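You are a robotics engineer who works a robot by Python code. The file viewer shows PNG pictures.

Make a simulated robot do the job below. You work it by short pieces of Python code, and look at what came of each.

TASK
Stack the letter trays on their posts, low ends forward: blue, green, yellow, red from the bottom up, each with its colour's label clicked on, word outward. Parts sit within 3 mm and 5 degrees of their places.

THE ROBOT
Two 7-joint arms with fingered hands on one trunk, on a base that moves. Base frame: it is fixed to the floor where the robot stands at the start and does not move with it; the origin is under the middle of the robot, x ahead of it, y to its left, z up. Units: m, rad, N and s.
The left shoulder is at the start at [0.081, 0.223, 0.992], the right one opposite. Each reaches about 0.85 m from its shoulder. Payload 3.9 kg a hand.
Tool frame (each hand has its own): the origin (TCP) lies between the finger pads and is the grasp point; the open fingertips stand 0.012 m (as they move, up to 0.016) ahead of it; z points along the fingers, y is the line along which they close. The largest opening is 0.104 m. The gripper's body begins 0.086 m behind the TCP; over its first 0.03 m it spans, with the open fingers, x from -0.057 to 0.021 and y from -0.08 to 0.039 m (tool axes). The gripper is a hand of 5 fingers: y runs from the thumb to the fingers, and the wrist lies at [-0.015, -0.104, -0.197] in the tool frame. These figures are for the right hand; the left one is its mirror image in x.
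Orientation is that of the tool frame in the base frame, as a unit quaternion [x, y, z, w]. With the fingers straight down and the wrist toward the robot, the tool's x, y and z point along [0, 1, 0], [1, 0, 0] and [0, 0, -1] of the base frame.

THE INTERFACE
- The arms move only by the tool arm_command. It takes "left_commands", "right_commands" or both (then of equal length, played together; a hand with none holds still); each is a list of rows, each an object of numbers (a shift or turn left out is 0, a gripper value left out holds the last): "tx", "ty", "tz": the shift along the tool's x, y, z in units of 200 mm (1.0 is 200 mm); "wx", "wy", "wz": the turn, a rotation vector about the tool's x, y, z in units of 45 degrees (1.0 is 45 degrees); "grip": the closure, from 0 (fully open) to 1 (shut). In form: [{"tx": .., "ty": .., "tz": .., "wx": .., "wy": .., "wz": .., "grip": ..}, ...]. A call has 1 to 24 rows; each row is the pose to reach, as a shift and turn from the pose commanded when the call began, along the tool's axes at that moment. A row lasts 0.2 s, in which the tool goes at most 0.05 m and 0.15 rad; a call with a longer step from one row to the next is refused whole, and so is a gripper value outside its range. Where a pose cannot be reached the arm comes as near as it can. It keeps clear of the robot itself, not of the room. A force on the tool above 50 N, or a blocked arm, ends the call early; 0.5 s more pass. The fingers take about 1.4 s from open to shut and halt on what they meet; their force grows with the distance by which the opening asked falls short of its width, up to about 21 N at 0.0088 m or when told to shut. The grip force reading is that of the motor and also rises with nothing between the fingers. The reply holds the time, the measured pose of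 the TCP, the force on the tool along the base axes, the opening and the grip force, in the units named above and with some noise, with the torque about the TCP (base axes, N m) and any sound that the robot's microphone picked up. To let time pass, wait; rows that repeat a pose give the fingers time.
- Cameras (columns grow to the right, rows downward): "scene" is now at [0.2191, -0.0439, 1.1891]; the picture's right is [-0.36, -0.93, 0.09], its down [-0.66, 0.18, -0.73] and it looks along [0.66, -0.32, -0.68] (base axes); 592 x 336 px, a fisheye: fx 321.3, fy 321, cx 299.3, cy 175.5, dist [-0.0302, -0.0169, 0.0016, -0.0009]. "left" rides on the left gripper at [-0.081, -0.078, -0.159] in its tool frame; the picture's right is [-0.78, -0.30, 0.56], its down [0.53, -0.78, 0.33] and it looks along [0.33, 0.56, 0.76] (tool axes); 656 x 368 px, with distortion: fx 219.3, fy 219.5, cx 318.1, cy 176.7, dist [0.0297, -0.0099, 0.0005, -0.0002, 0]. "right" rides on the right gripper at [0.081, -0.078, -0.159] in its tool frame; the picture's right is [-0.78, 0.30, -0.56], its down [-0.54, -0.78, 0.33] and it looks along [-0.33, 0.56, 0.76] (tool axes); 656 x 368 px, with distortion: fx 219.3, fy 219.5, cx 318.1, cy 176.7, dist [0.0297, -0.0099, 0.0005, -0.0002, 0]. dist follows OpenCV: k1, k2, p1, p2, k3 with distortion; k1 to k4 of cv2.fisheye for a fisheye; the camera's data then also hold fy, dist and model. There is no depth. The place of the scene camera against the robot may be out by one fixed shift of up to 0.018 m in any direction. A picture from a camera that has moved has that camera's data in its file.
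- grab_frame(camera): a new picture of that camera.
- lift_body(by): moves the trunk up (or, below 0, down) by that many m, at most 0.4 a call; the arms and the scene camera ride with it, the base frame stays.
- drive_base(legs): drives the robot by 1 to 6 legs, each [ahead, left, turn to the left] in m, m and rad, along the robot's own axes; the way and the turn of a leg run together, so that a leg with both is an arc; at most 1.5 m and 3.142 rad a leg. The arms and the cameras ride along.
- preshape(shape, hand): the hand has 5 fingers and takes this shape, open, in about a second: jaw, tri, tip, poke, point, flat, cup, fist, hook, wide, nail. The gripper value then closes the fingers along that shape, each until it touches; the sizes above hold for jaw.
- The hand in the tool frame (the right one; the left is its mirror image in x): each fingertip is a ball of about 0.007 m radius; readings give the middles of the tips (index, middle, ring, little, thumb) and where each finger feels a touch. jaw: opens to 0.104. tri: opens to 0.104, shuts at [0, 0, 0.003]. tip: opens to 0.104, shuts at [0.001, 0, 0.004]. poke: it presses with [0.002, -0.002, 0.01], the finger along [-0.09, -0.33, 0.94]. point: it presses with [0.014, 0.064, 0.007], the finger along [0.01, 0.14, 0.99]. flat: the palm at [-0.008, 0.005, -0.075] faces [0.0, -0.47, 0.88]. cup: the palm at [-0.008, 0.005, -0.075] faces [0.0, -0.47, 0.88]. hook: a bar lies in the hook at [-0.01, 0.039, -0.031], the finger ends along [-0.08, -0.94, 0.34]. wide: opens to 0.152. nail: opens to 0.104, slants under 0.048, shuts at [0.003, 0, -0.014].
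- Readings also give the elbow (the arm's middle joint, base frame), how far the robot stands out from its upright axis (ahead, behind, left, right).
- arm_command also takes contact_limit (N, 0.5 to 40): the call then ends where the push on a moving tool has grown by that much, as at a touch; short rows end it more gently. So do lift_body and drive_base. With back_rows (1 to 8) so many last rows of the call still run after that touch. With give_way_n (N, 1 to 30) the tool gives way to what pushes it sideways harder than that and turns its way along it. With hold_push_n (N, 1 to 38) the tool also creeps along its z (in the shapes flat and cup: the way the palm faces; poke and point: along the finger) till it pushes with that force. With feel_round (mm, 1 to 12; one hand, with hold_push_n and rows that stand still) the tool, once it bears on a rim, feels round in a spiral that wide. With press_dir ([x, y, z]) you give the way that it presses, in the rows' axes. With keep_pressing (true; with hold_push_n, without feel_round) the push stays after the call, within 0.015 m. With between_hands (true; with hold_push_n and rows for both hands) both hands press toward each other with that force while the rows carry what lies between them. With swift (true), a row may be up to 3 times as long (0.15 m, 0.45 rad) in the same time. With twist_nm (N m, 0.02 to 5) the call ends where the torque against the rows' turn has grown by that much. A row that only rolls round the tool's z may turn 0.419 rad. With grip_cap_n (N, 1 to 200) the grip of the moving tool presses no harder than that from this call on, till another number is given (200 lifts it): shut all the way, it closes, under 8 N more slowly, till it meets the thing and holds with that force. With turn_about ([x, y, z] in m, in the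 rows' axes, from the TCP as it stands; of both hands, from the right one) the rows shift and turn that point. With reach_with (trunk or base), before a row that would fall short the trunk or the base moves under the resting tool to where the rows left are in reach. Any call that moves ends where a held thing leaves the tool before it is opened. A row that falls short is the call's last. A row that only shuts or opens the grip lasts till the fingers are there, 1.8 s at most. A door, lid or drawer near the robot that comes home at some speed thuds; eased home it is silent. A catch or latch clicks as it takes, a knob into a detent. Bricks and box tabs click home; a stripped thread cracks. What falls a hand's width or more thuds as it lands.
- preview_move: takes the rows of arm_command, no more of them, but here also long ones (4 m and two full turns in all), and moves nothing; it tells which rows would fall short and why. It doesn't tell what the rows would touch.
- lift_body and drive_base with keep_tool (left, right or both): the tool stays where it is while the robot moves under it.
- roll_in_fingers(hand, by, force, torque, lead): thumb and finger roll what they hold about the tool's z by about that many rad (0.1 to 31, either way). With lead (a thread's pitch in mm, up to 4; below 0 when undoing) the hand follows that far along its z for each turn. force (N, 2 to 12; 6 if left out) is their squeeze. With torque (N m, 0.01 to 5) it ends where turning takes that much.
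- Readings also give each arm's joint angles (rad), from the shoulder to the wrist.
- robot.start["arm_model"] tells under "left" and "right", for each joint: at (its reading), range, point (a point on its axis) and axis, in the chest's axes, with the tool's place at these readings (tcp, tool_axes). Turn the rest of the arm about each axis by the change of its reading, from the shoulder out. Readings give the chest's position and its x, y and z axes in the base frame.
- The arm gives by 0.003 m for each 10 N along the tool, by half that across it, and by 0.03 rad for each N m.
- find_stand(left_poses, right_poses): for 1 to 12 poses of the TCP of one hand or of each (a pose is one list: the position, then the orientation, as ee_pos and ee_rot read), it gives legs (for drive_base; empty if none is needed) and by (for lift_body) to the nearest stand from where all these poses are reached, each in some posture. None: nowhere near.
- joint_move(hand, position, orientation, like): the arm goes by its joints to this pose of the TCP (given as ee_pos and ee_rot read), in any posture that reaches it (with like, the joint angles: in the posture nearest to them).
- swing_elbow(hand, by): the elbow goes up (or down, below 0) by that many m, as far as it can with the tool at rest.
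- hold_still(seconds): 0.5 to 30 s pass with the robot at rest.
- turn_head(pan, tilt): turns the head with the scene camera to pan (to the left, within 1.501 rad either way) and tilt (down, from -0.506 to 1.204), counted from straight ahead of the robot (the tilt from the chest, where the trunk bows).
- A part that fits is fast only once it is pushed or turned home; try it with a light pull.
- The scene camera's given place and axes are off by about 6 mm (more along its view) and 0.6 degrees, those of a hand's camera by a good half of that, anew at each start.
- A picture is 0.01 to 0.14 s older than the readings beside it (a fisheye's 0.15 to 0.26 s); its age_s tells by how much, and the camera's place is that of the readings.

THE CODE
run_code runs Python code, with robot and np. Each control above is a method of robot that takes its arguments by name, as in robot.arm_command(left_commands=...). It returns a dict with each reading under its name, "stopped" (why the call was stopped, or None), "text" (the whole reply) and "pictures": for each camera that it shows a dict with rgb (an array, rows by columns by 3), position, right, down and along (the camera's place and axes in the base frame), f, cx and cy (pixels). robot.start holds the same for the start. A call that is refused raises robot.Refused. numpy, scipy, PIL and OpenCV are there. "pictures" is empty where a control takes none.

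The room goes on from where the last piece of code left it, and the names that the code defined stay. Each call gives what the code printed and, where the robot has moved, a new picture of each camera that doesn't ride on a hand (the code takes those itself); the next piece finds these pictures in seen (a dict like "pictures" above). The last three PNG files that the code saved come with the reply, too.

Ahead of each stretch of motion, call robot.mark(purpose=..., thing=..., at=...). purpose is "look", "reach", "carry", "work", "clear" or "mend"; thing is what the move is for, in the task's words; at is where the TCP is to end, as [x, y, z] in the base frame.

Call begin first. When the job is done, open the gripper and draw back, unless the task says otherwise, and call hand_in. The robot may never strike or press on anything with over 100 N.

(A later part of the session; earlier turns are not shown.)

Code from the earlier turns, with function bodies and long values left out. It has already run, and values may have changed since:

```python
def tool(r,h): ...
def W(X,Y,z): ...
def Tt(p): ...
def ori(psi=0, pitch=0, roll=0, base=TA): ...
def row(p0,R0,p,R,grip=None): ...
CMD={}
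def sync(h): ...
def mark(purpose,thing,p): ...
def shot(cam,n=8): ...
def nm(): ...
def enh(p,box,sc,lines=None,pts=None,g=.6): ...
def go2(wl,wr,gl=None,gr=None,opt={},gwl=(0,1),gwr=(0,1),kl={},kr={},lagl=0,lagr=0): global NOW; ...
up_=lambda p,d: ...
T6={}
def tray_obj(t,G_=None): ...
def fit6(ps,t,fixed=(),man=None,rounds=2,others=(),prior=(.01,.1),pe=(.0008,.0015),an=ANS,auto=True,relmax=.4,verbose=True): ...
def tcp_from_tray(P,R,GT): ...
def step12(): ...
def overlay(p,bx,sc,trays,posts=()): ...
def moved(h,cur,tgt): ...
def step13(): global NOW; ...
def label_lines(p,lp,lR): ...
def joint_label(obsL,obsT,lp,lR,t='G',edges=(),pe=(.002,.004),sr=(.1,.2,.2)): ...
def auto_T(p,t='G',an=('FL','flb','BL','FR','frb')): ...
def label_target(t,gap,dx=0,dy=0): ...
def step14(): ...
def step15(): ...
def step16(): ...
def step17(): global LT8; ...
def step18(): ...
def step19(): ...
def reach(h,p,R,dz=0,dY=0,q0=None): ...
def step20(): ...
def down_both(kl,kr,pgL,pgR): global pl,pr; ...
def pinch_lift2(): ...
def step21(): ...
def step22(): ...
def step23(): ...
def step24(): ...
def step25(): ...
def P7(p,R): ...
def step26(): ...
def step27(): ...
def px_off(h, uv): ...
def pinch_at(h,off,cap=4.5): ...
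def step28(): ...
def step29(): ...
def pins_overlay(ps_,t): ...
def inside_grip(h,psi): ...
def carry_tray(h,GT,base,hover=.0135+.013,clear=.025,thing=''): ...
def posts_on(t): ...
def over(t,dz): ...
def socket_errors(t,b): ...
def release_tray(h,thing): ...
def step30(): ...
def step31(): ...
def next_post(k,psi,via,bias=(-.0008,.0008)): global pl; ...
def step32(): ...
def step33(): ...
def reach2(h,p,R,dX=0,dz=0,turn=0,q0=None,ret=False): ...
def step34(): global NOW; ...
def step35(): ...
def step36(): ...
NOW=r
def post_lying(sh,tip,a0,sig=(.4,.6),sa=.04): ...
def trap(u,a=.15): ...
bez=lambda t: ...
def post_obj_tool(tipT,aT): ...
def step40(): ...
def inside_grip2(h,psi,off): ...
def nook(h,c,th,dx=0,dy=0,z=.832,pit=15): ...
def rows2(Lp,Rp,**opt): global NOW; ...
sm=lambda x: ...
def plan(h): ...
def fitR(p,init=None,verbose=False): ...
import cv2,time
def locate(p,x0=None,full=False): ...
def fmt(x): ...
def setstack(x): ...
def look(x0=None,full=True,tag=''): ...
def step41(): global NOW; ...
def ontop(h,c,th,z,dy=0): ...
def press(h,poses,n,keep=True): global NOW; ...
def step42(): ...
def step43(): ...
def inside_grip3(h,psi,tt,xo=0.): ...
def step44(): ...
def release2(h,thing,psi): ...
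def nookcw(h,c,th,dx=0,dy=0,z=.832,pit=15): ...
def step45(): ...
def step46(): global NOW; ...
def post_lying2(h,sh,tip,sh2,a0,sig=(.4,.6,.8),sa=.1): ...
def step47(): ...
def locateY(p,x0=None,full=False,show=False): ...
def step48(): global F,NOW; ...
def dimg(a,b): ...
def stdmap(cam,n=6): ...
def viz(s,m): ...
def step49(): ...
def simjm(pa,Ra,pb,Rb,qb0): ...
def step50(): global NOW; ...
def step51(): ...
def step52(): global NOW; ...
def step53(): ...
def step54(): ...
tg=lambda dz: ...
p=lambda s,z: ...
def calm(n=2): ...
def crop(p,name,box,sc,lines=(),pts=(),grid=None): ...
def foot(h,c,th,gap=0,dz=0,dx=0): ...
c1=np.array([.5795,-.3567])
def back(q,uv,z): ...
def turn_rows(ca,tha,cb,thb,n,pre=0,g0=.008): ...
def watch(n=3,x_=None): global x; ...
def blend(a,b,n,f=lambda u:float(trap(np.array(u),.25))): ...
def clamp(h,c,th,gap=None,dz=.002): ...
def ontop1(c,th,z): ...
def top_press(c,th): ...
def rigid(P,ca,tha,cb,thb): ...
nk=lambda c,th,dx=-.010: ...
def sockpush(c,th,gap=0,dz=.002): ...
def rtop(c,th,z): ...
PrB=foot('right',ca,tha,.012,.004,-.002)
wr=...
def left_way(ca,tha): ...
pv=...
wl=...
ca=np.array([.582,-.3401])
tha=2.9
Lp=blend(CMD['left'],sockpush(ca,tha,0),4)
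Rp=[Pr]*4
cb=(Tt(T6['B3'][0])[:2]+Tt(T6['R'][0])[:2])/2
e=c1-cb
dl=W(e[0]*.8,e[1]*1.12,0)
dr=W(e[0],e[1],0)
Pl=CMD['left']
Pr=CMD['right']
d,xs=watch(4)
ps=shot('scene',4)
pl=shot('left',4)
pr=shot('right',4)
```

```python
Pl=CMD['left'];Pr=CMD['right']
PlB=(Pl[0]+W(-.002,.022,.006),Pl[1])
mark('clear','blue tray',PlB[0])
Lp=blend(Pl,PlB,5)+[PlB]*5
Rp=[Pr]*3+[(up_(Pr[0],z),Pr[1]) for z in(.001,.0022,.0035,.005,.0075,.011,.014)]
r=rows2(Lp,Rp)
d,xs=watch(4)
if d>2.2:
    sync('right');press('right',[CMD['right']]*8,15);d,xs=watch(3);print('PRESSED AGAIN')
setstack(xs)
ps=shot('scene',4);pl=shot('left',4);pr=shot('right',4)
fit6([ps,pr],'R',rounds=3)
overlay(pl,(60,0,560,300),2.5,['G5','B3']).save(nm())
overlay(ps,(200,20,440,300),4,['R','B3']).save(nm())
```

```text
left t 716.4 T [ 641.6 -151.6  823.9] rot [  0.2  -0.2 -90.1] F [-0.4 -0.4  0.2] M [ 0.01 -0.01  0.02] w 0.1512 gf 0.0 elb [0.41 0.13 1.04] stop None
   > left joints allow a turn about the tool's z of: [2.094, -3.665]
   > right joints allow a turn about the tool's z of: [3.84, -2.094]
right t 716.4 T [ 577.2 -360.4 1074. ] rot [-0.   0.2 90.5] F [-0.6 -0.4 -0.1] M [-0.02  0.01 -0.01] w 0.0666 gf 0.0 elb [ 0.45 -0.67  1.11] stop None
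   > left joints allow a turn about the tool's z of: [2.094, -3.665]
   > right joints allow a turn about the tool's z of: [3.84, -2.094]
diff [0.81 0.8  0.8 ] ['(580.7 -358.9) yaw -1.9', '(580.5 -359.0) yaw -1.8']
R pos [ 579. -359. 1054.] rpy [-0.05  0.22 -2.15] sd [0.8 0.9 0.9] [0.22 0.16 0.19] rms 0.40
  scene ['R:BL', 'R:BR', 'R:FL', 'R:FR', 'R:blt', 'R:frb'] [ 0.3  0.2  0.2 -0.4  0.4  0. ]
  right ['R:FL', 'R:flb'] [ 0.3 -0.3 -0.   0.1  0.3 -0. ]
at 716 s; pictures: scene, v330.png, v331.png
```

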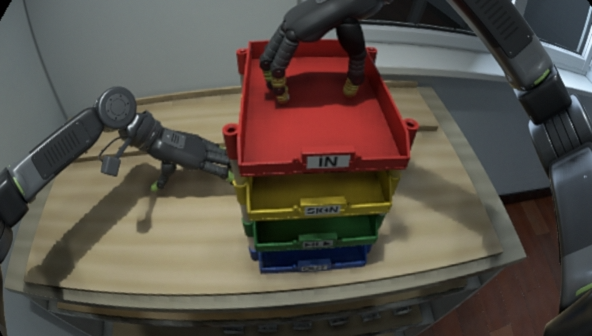

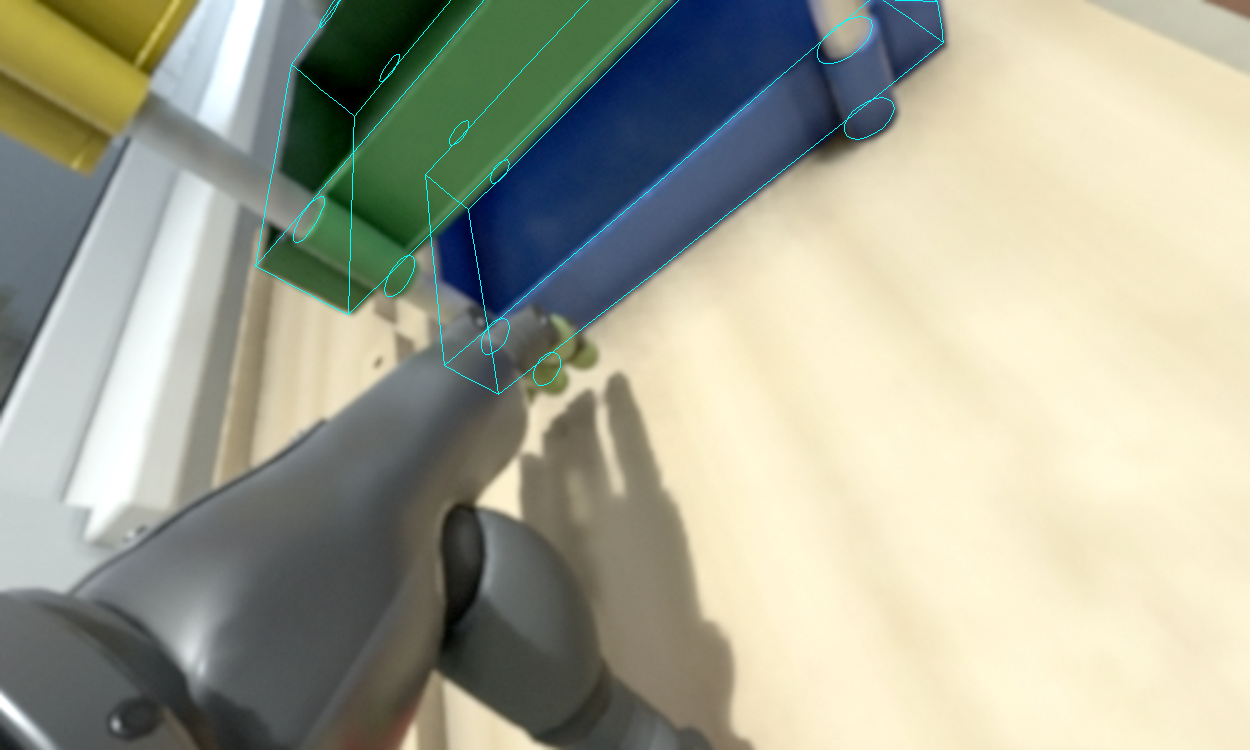

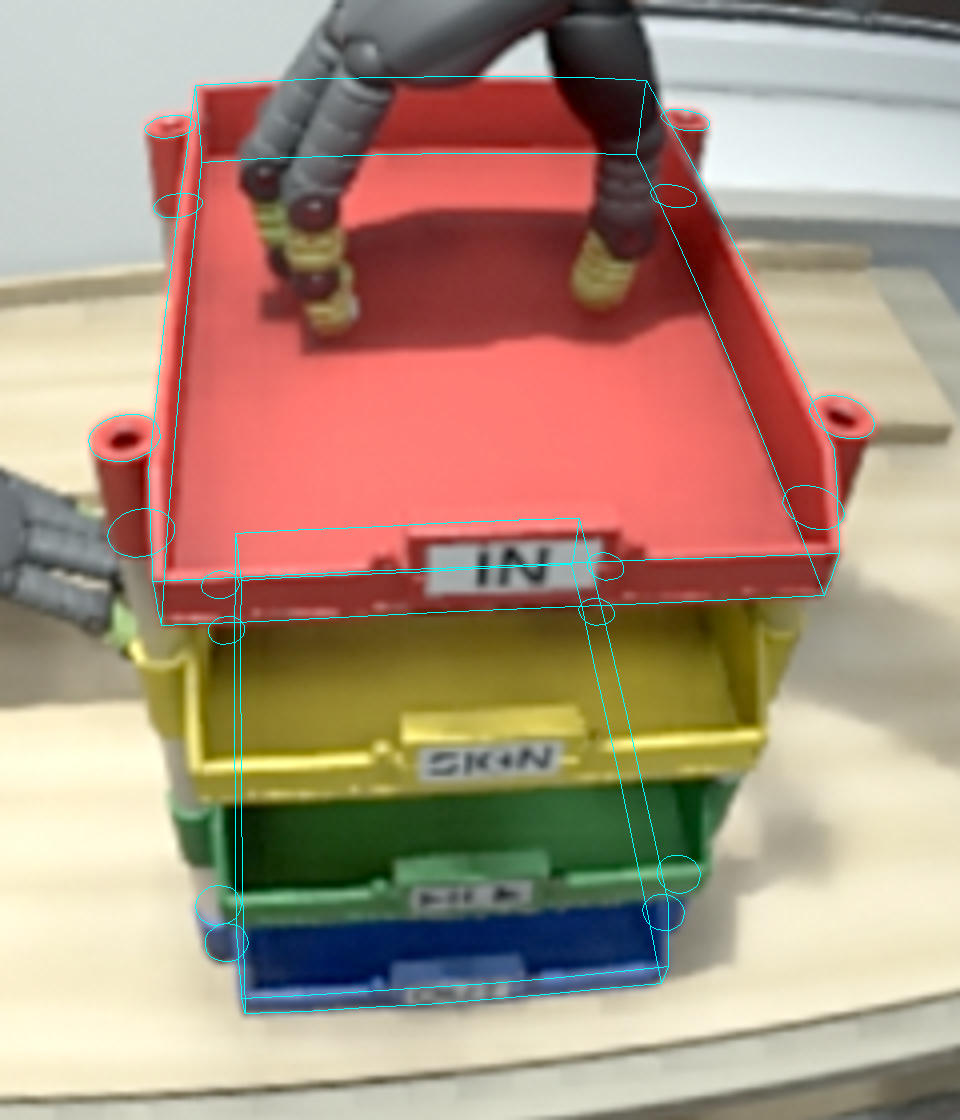

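```python
setstack(np.array([.5798,-.3588,np.radians(-2)]))
CAM={'right':(np.array([.081,-.078,-.159]),np.array([[-.78,.30,-.56],[-.54,-.78,.33],[-.33,.56,.76]])),'left':(np.array([-.081,-.078,-.159]),np.array([[-.78,-.30,.56],[.53,-.78,.33],[.33,.56,.76]]))}
poly=np.array([(310,160),(380,125),(440,140),(656,255),(656,368),(350,368),(300,320),(265,320),(300,200)],np.float32)
def score(h,P):
    p,R=P;o,A=CAM[h];C=p+R@o;sg=1 if h=='left' else -1;m=1e9;pb,Rb=T6['B3']
    pts=[pb+Rb@np.array([sx*.085,sg*.0919,z]) for sx in(1,-1) for z in(.03,.08,.12,.16,.2,.245)]+[pb+Rb@np.array([-.12,0,z]) for z in(.015,.255)]
    for X in pts:
        v=A@(R.T@(X-C))
        if v[2]<.05: return -99
        u=np.array([318+219*v[0]/v[2],177+219*v[1]/v[2]]);um=u if h=='right' else np.array([636-u[0],u[1]])
        m=min(m,u[0],656-u[0],u[1],368-u[1],-cv2.pointPolygonTest(poly,(float(um[0]),float(um[1])),True))
    return m
for h in('right','left'):
    sg=1 if h=='left' else -1;res=[]
    for X in(.42,.46,.5,.54):
        for dY in(.24,.28,.32):
            for z in(.9,.94,.98,1.04):
                for ps_ in(60,75,90,105):
                    for pit in(10,20,30):
                        P=(W(X,-.359+sg*dY,z),ori(-sg*ps_,pit));res.append((score(h,P),X,dY,z,ps_,pit))
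    res.sort(reverse=True);print(h,np.round(res[:10],2).tolist())
    print([np.round(a_,2).tolist() for a_ in res if a_[5]<=20][:6])
```

```text
right [[13.75, 0.54, 0.32, 1.04, 60.0, 30.0], [10.99, 0.54, 0.28, 1.04, 60.0, 30.0], [7.36, 0.5, 0.32, 1.04, 60.0, 30.0], [3.87, 0.5, 0.32, 1.04, 60.0, 20.0], [-0.99, 0.46, 0.32, 1.04, 60.0, 20.0], [-3.12, 0.46, 0.32, 0.98, 60.0, 30.0], [-3.29, 0.46, 0.32, 1.04, 60.0, 30.0], [-3.82, 0.5, 0.28, 1.04, 60.0, 20.0], [-3.86, 0.5, 0.28, 1.04, 60.0, 30.0], [-4.62, 0.5, 0.28, 0.98, 60.0, 30.0]]
[[3.87, 0.5, 0.32, 1.04, 60.0, 20.0], [-0.99, 0.46, 0.32, 1.04, 60.0, 20.0], [-3.82, 0.5, 0.28, 1.04, 60.0, 20.0], [-5.5, 0.42, 0.32, 1.04, 60.0, 10.0], [-5.63, 0.54, 0.24, 1.04, 60.0, 20.0], [-5.78, 0.54, 0.28, 1.04, 60.0, 20.0]]
left [[16.53, 0.54, 0.32, 1.04, 60.0, 30.0], [10.52, 0.54, 0.28, 1.04, 60.0, 30.0], [7.63, 0.5, 0.32, 1.04, 60.0, 30.0], [7.11, 0.5, 0.32, 1.04, 60.0, 20.0], [-1.82, 0.46, 0.32, 1.04, 60.0, 20.0], [-1.98, 0.54, 0.28, 1.04, 60.0, 20.0], [-2.35, 0.46, 0.32, 1.04, 60.0, 30.0], [-3.05, 0.5, 0.32, 0.98, 60.0, 30.0], [-3.28, 0.5, 0.28, 1.04, 60.0, 20.0], [-3.59, 0.5, 0.28, 0.98, 60.0, 30.0]]
[[7.11, 0.5, 0.32, 1.04, 60.0, 20.0], [-1.82, 0.46, 0.32, 1.04, 60.0, 20.0], [-1.98, 0.54, 0.28, 1.04, 60.0, 20.0], [-3.28, 0.5, 0.28, 1.04, 60.0, 20.0], [-4.25, 0.42, 0.32, 1.04, 60.0, 10.0], [-4.29, 0.54, 0.24, 1.04, 60.0, 20.0]]
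at 716 s; pictures: none, as the robot has not moved
```

```python
sync('right');sync('left')
FR=(W(.53,-.679,1.045),ori(62,26));FLp=(W(.53,-.039,1.045),ori(-62,26))
pc,Rc=CMD['right']
wr=[(W(*Tt(pc)[:2],1.13),Rc),(W(.56,-.56,1.135),ori(78,8)),FR]
wl=[(W(.62,-.10,.87),ori(-85,4)),FLp]
pv=robot.preview_move(left_commands=[row(*tool(NOW,'left'),*a_) for a_ in [wl[0]]+wl],right_commands=[row(*tool(NOW,'right'),*a_) for a_ in wr])['text'];print(pv[:200])
assert pv.startswith('every row')
mark('clear','red tray',FR[0])
r=go2(wl,wr,gl=None,gr=0,gwr=(.55,1))
d,xs=watch(4)
ps=shot('scene',8);pl=shot('left',8);pr=shot('right',8)
enh(pl,(200,0,656,368),3).save(nm());enh(pr,(0,0,456,368),3).save(nm());enh(ps,(200,20,440,300),4).save(nm())
```

```text
every row is in reach
left fingertips at the last pose, as now bent (base frame): [[0.536, -0.182, 1.093], [0.552, -0.176, 1.092], [0.566, -0.17, 1.096], [0.579, -0.149, 1.111], [0.49, -0.039, 1.021]]
left t 720.4 T [ 529.4  -38.3 1044.4] rot [-14.2 -23.  -60.7] F [0.1 0.3 0. ] M [ 0.01  0.01 -0.04] w 0.1512 gf 0.0 elb [0.19 0.26 1.11] stop None
   > left joints allow a turn about the tool's z of: [2.793, -2.967]
   > right joints allow a turn about the tool's z of: [1.571, -1.047]
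right t 720.4 T [ 529.6 -678.5 1044.3] rot [ 14.1 -23.6  60.8] F [ 0.1  0.  -0.4] M [-0.03 -0.02 -0.05] w 0.097 gf 0.1 elb [ 0.16 -0.84  1.14] stop None
   > left joints allow a turn about the tool's z of: [2.793, -2.967]
   > right joints allow a turn about the tool's z of: [1.571, -1.047]
diff [0.94 0.87 0.85] ['(581.0 -359.1) yaw -2.0', '(581.1 -359.0) yaw -1.9']
at 724 s; pictures: scene, v332.png, v333.png, v334.png
```

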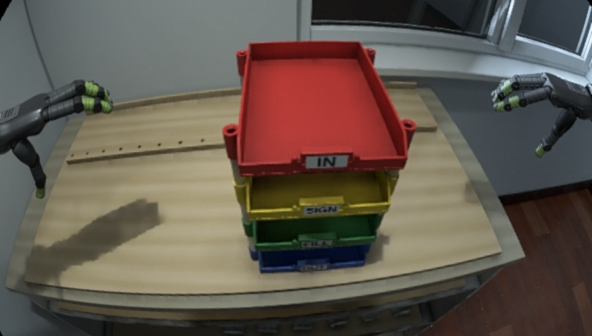

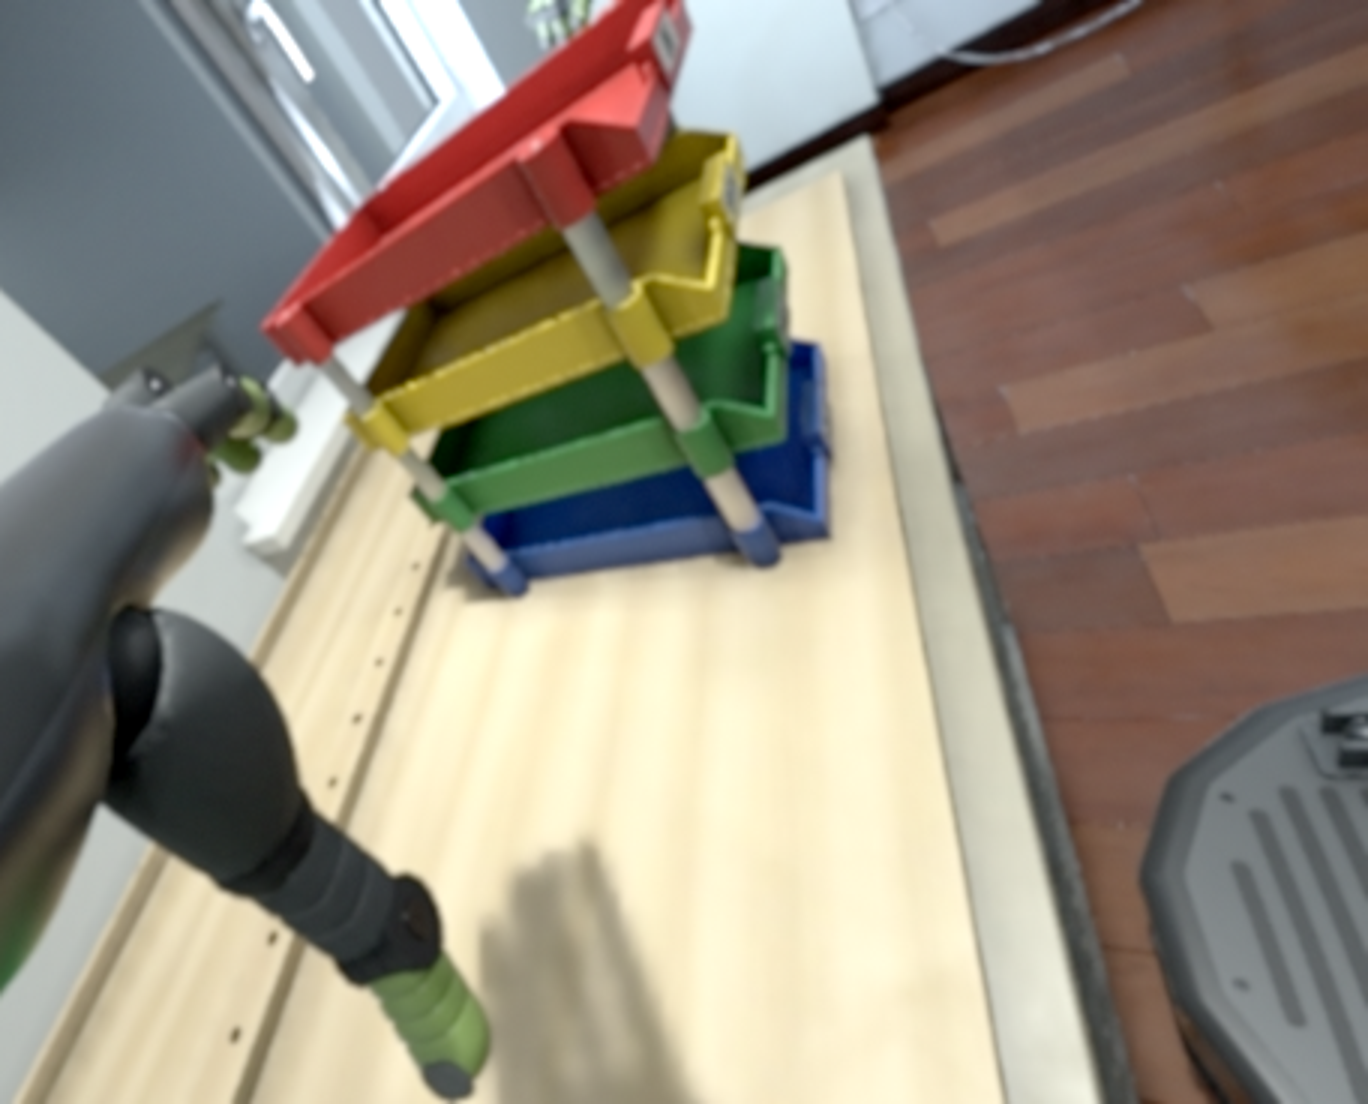

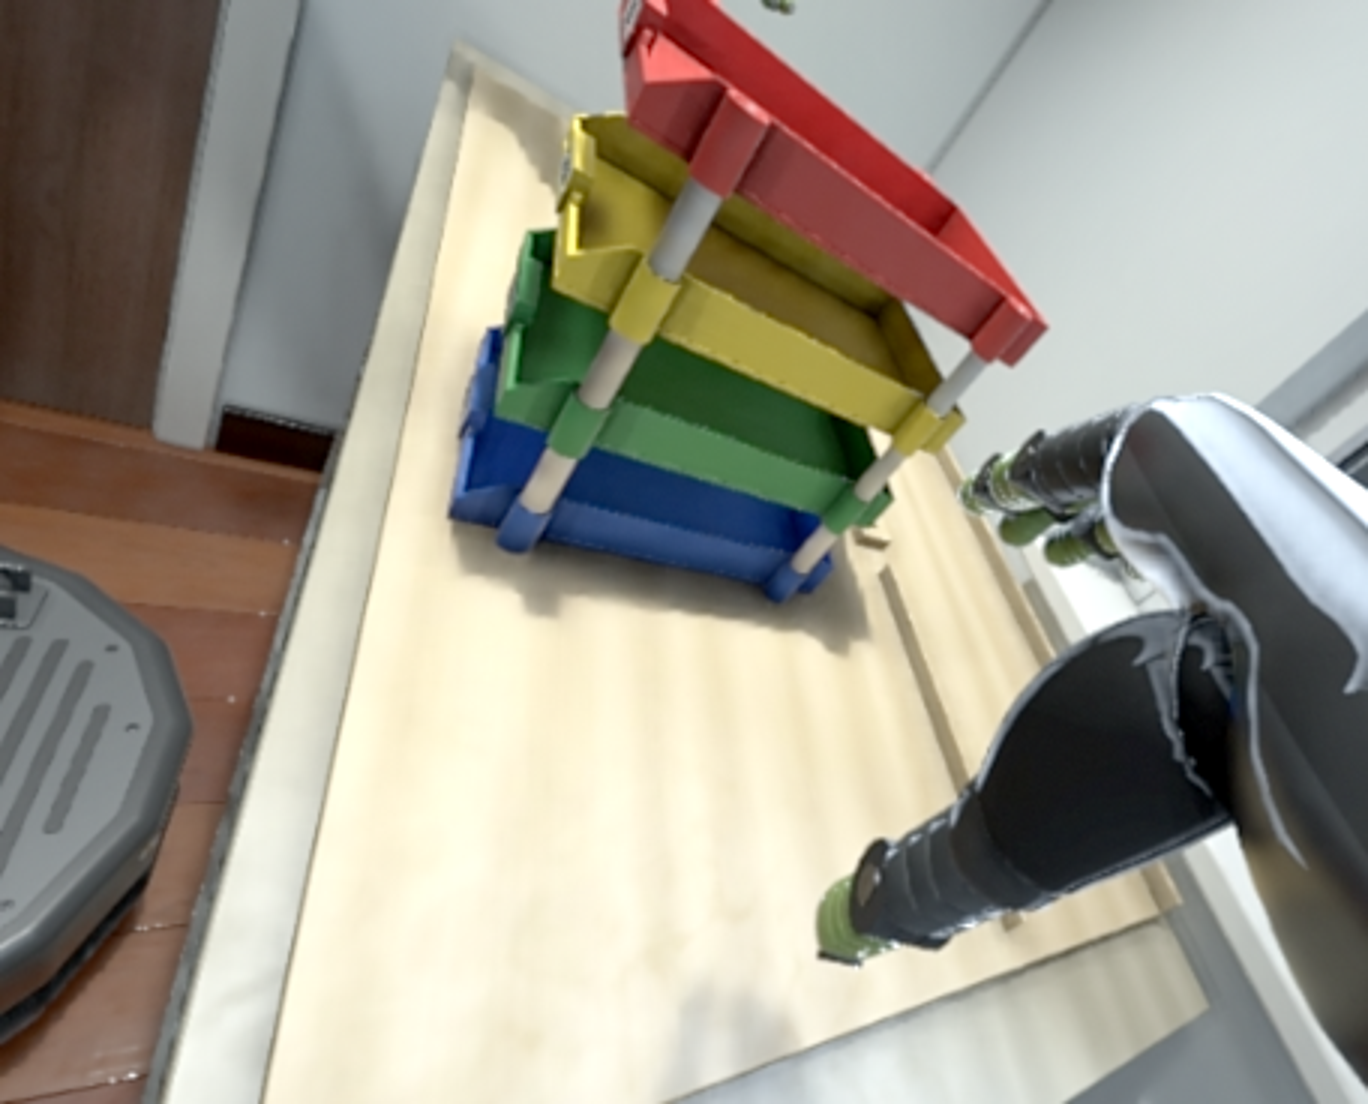

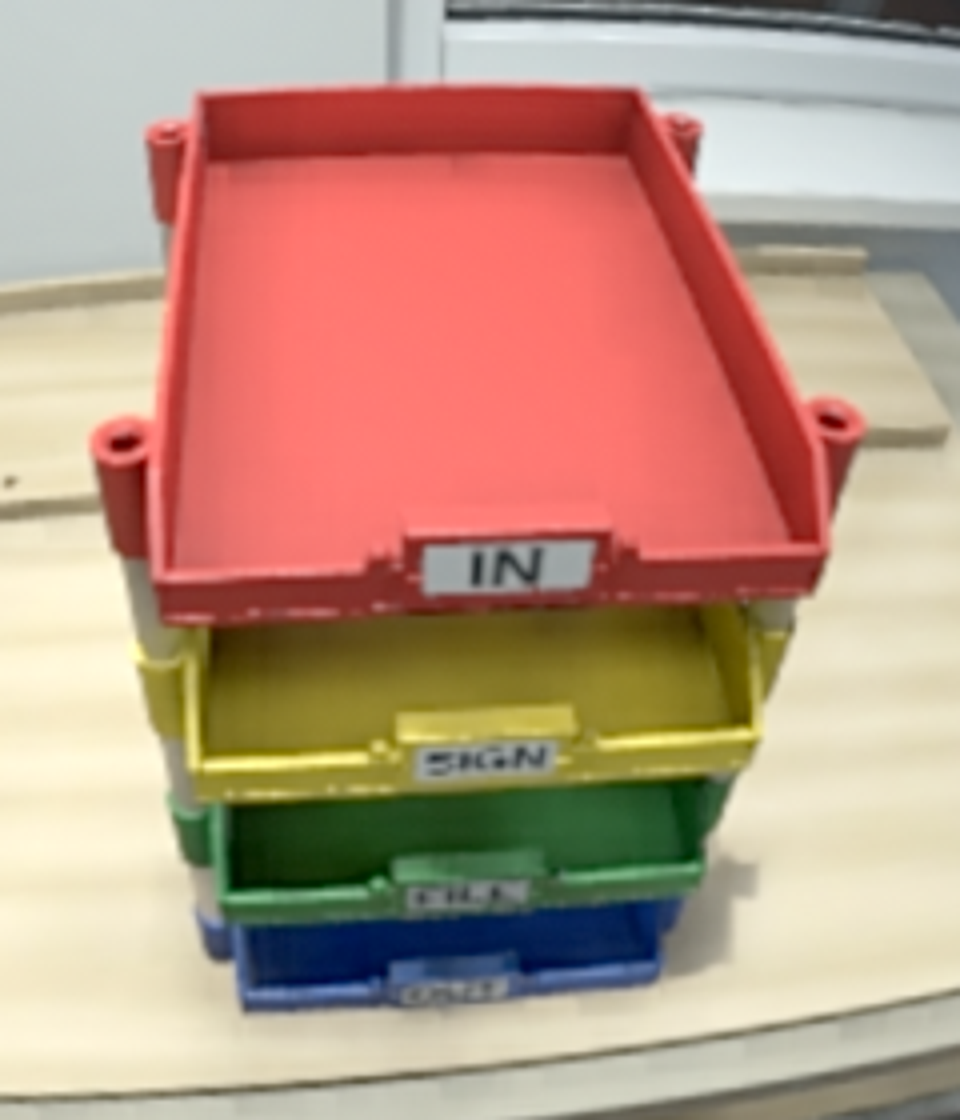

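```python
r=robot.hold_still(seconds=4);NOW=r;print([l for l in r['text'].split('\n') if 'sound' in l or 'hear' in l])
d,xs=watch(4)
ps=shot('scene',6);pl=shot('left',6);pr=shot('right',6)
for t,fx in(('R',()),('Y3',('R',)),('G5',('R','Y3')),('B3',('R','Y3','G5'))):
    setk=[k for k in('R','Y3','G5','B3') if k!=t and k not in fx]
    fit6([ps,pl,pr],t,fixed=fx,rounds=2,others=[tray_obj(k) for k in setk],prior=(.003,.02))
setstack(np.array([.5798,-.3588,np.radians(-2)]))
overlay(pl,(270,0,500,210),5,['R','Y3','G5','B3']).save(nm());overlay(pr,(135,0,365,215),5,['R','Y3','G5','B3']).save(nm())
```

```text
[]
diff [0.82 0.83 0.83] ['(581.1 -358.9) yaw -1.8', '(581.0 -359.1) yaw -2.0']
R pos [ 579.6 -358.6 1054.2] rpy [ 0.01 -0.04 -2.14] sd [0.6 0.7 0.6] [0.14 0.1  0.11] rms 1.01
  scene ['R:BL', 'R:BR', 'R:FL', 'R:FR', 'R:blt', 'R:brt', 'R:flb', 'R:frb'] [-0.1  0.3 -0.1  0.8  0.   0. ]
  left ['R:BL', 'R:BR', 'R:FL', 'R:blt', 'R:flb', 'R:frb'] [ 0.  -0.6  0.2  0.3  0.9 -0.6]
  right ['R:BL', 'R:BR', 'R:blt', 'R:brt', 'R:frb'] [ 0.  -0.1  0.4  0.2 -0.1  0.1]
Y3 pos [ 579.9 -359.1  976.7] rpy [ 0.09 -1.87 -2.1 ] sd [0.3 0.6 0.6] [0.29 0.3  0.21] rms 0.90
  scene ['Y3:FL', 'Y3:FR', 'Y3:flb', 'Y3:frb', 'R:BL', 'R:BR', 'R:FL', 'R:FR', 'R:blt', 'R:brt', 'R:frb'] [-0.1  0.4 -0.2  0.5  0.1 -0.2]
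  left ['Y3:FR', 'Y3:flb', 'R:BL', 'R:FL', 'R:blt', 'R:flb', 'R:frb'] [ 0.  -0.7  0.6  0.4  0.6 -0.1]
  right ['Y3:brt', 'Y3:frb', 'R:BL', 'R:BR', 'R:FR', 'R:blt', 'R:brt', 'R:frb'] [-0.1  0.   0.4  0.9 -0.   0.1]
G5 pos [ 580.4 -358.3  895.4] rpy [ 0.03 -0.88 -1.94] sd [0.3 0.5 0.7] [0.29 0.37 0.17] rms 0.99
  scene ['G5:FL', 'G5:flb', 'G5:frb', 'R:BL', 'R:BR', 'R:FL', 'R:FR', 'R:blt', 'R:brt', 'R:frb', 'Y3:FL', 'Y3:FR', 'Y3:flb', 'Y3:frb'] [-0.   0.4 -0.2  0.5  0.1 -0.4]
  left ['G5:BL', 'G5:flb', 'G5:frb', 'R:BL', 'R:BR', 'R:FL', 'R:blt', 'R:flb', 'R:frb', 'Y3:FR', 'Y3:flb'] [-0.1 -0.7  0.3 -0.1  0.9 -0.3]
  right ['G5:BR', 'G5:brt', 'G5:flb', 'G5:frb', 'R:BL', 'R:BR', 'R:FR', 'R:blt', 'R:brt', 'R:frb', 'Y3:brt', 'Y3:frb'] [-0.3 -0.2  0.6  0.3  0.5  0.2]
B3 pos [ 580.2 -357.9  814.2] rpy [ 0.04  0.11 -1.84] sd [0.4 0.6 1.9] [0.53 0.88 0.23] rms 1.06
  scene ['B3:FL', 'B3:flb', 'B3:frb', 'R:BL', 'R:BR', 'R:FL', 'R:FR', 'R:blt', 'R:brt', 'R:frb', 'Y3:FL', 'Y3:FR', 'Y3:flb', 'Y3:frb', 'G5:flb', 'G5:frb'] [-0.   0.4 -0.2  0.5 -0.1 -0.2]
  left ['B3:flb', 'B3:frb', 'R:BL', 'R:BR', 'R:FL', 'R:blt', 'R:flb', 'R:frb', 'Y3:FR', 'Y3:flb', 'G5:BL', 'G5:flb', 'G5:frb'] [-0.  -0.8  0.4 -0.3  0.8 -0.3]
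  right ['B3:flb', 'B3:frb', 'R:BL', 'R:BR', 'R:FR', 'R:blt', 'R:brt', 'R:frb', 'Y3:brt', 'Y3:frb', 'G5:BR', 'G5:brt', 'G5:flb', 'G5:frb'] [-0.4 -0.3  0.6  0.1  0.7  0.4]
at 733 s; pictures: scene, v335.png, v336.png
```

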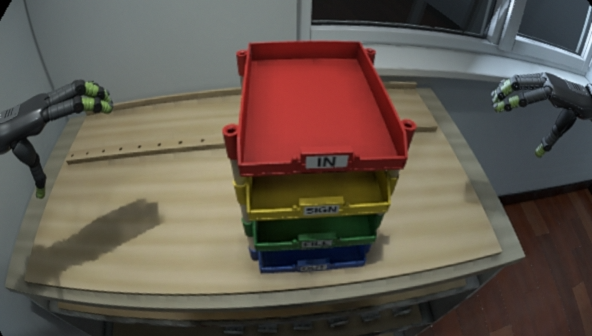

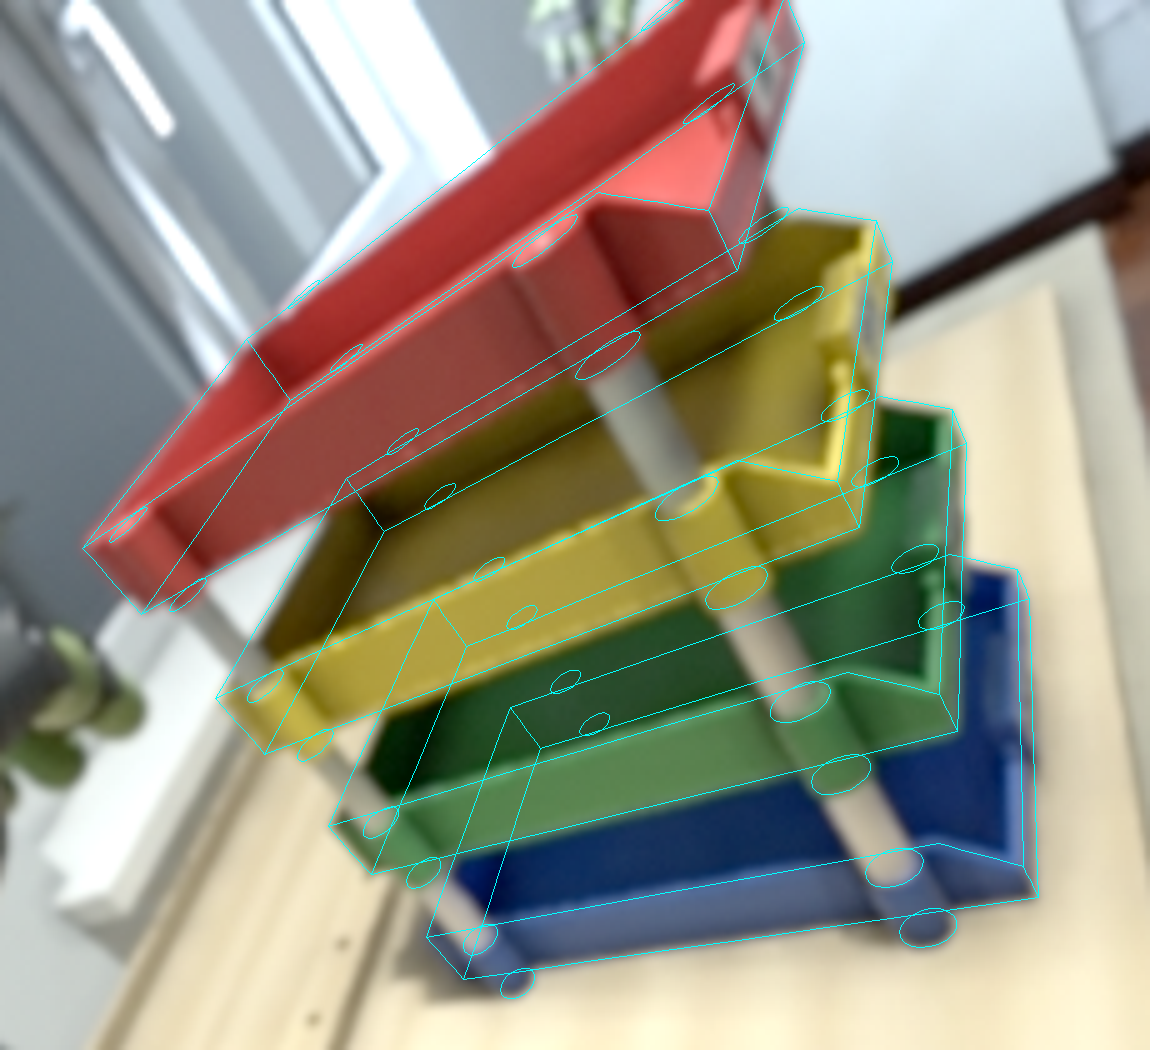

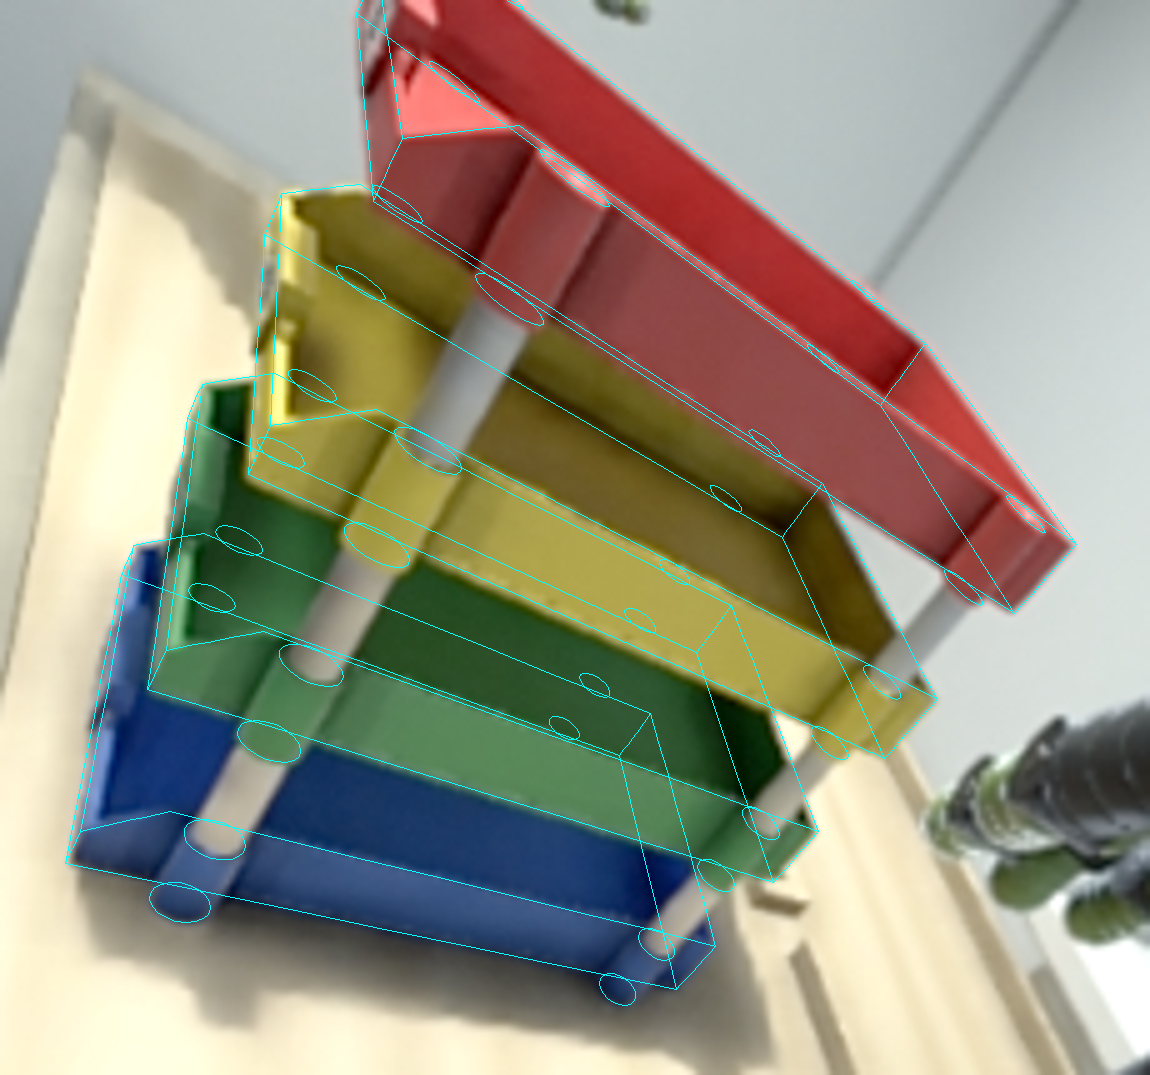

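Request:
hand_in()

```text
Handed in.
```

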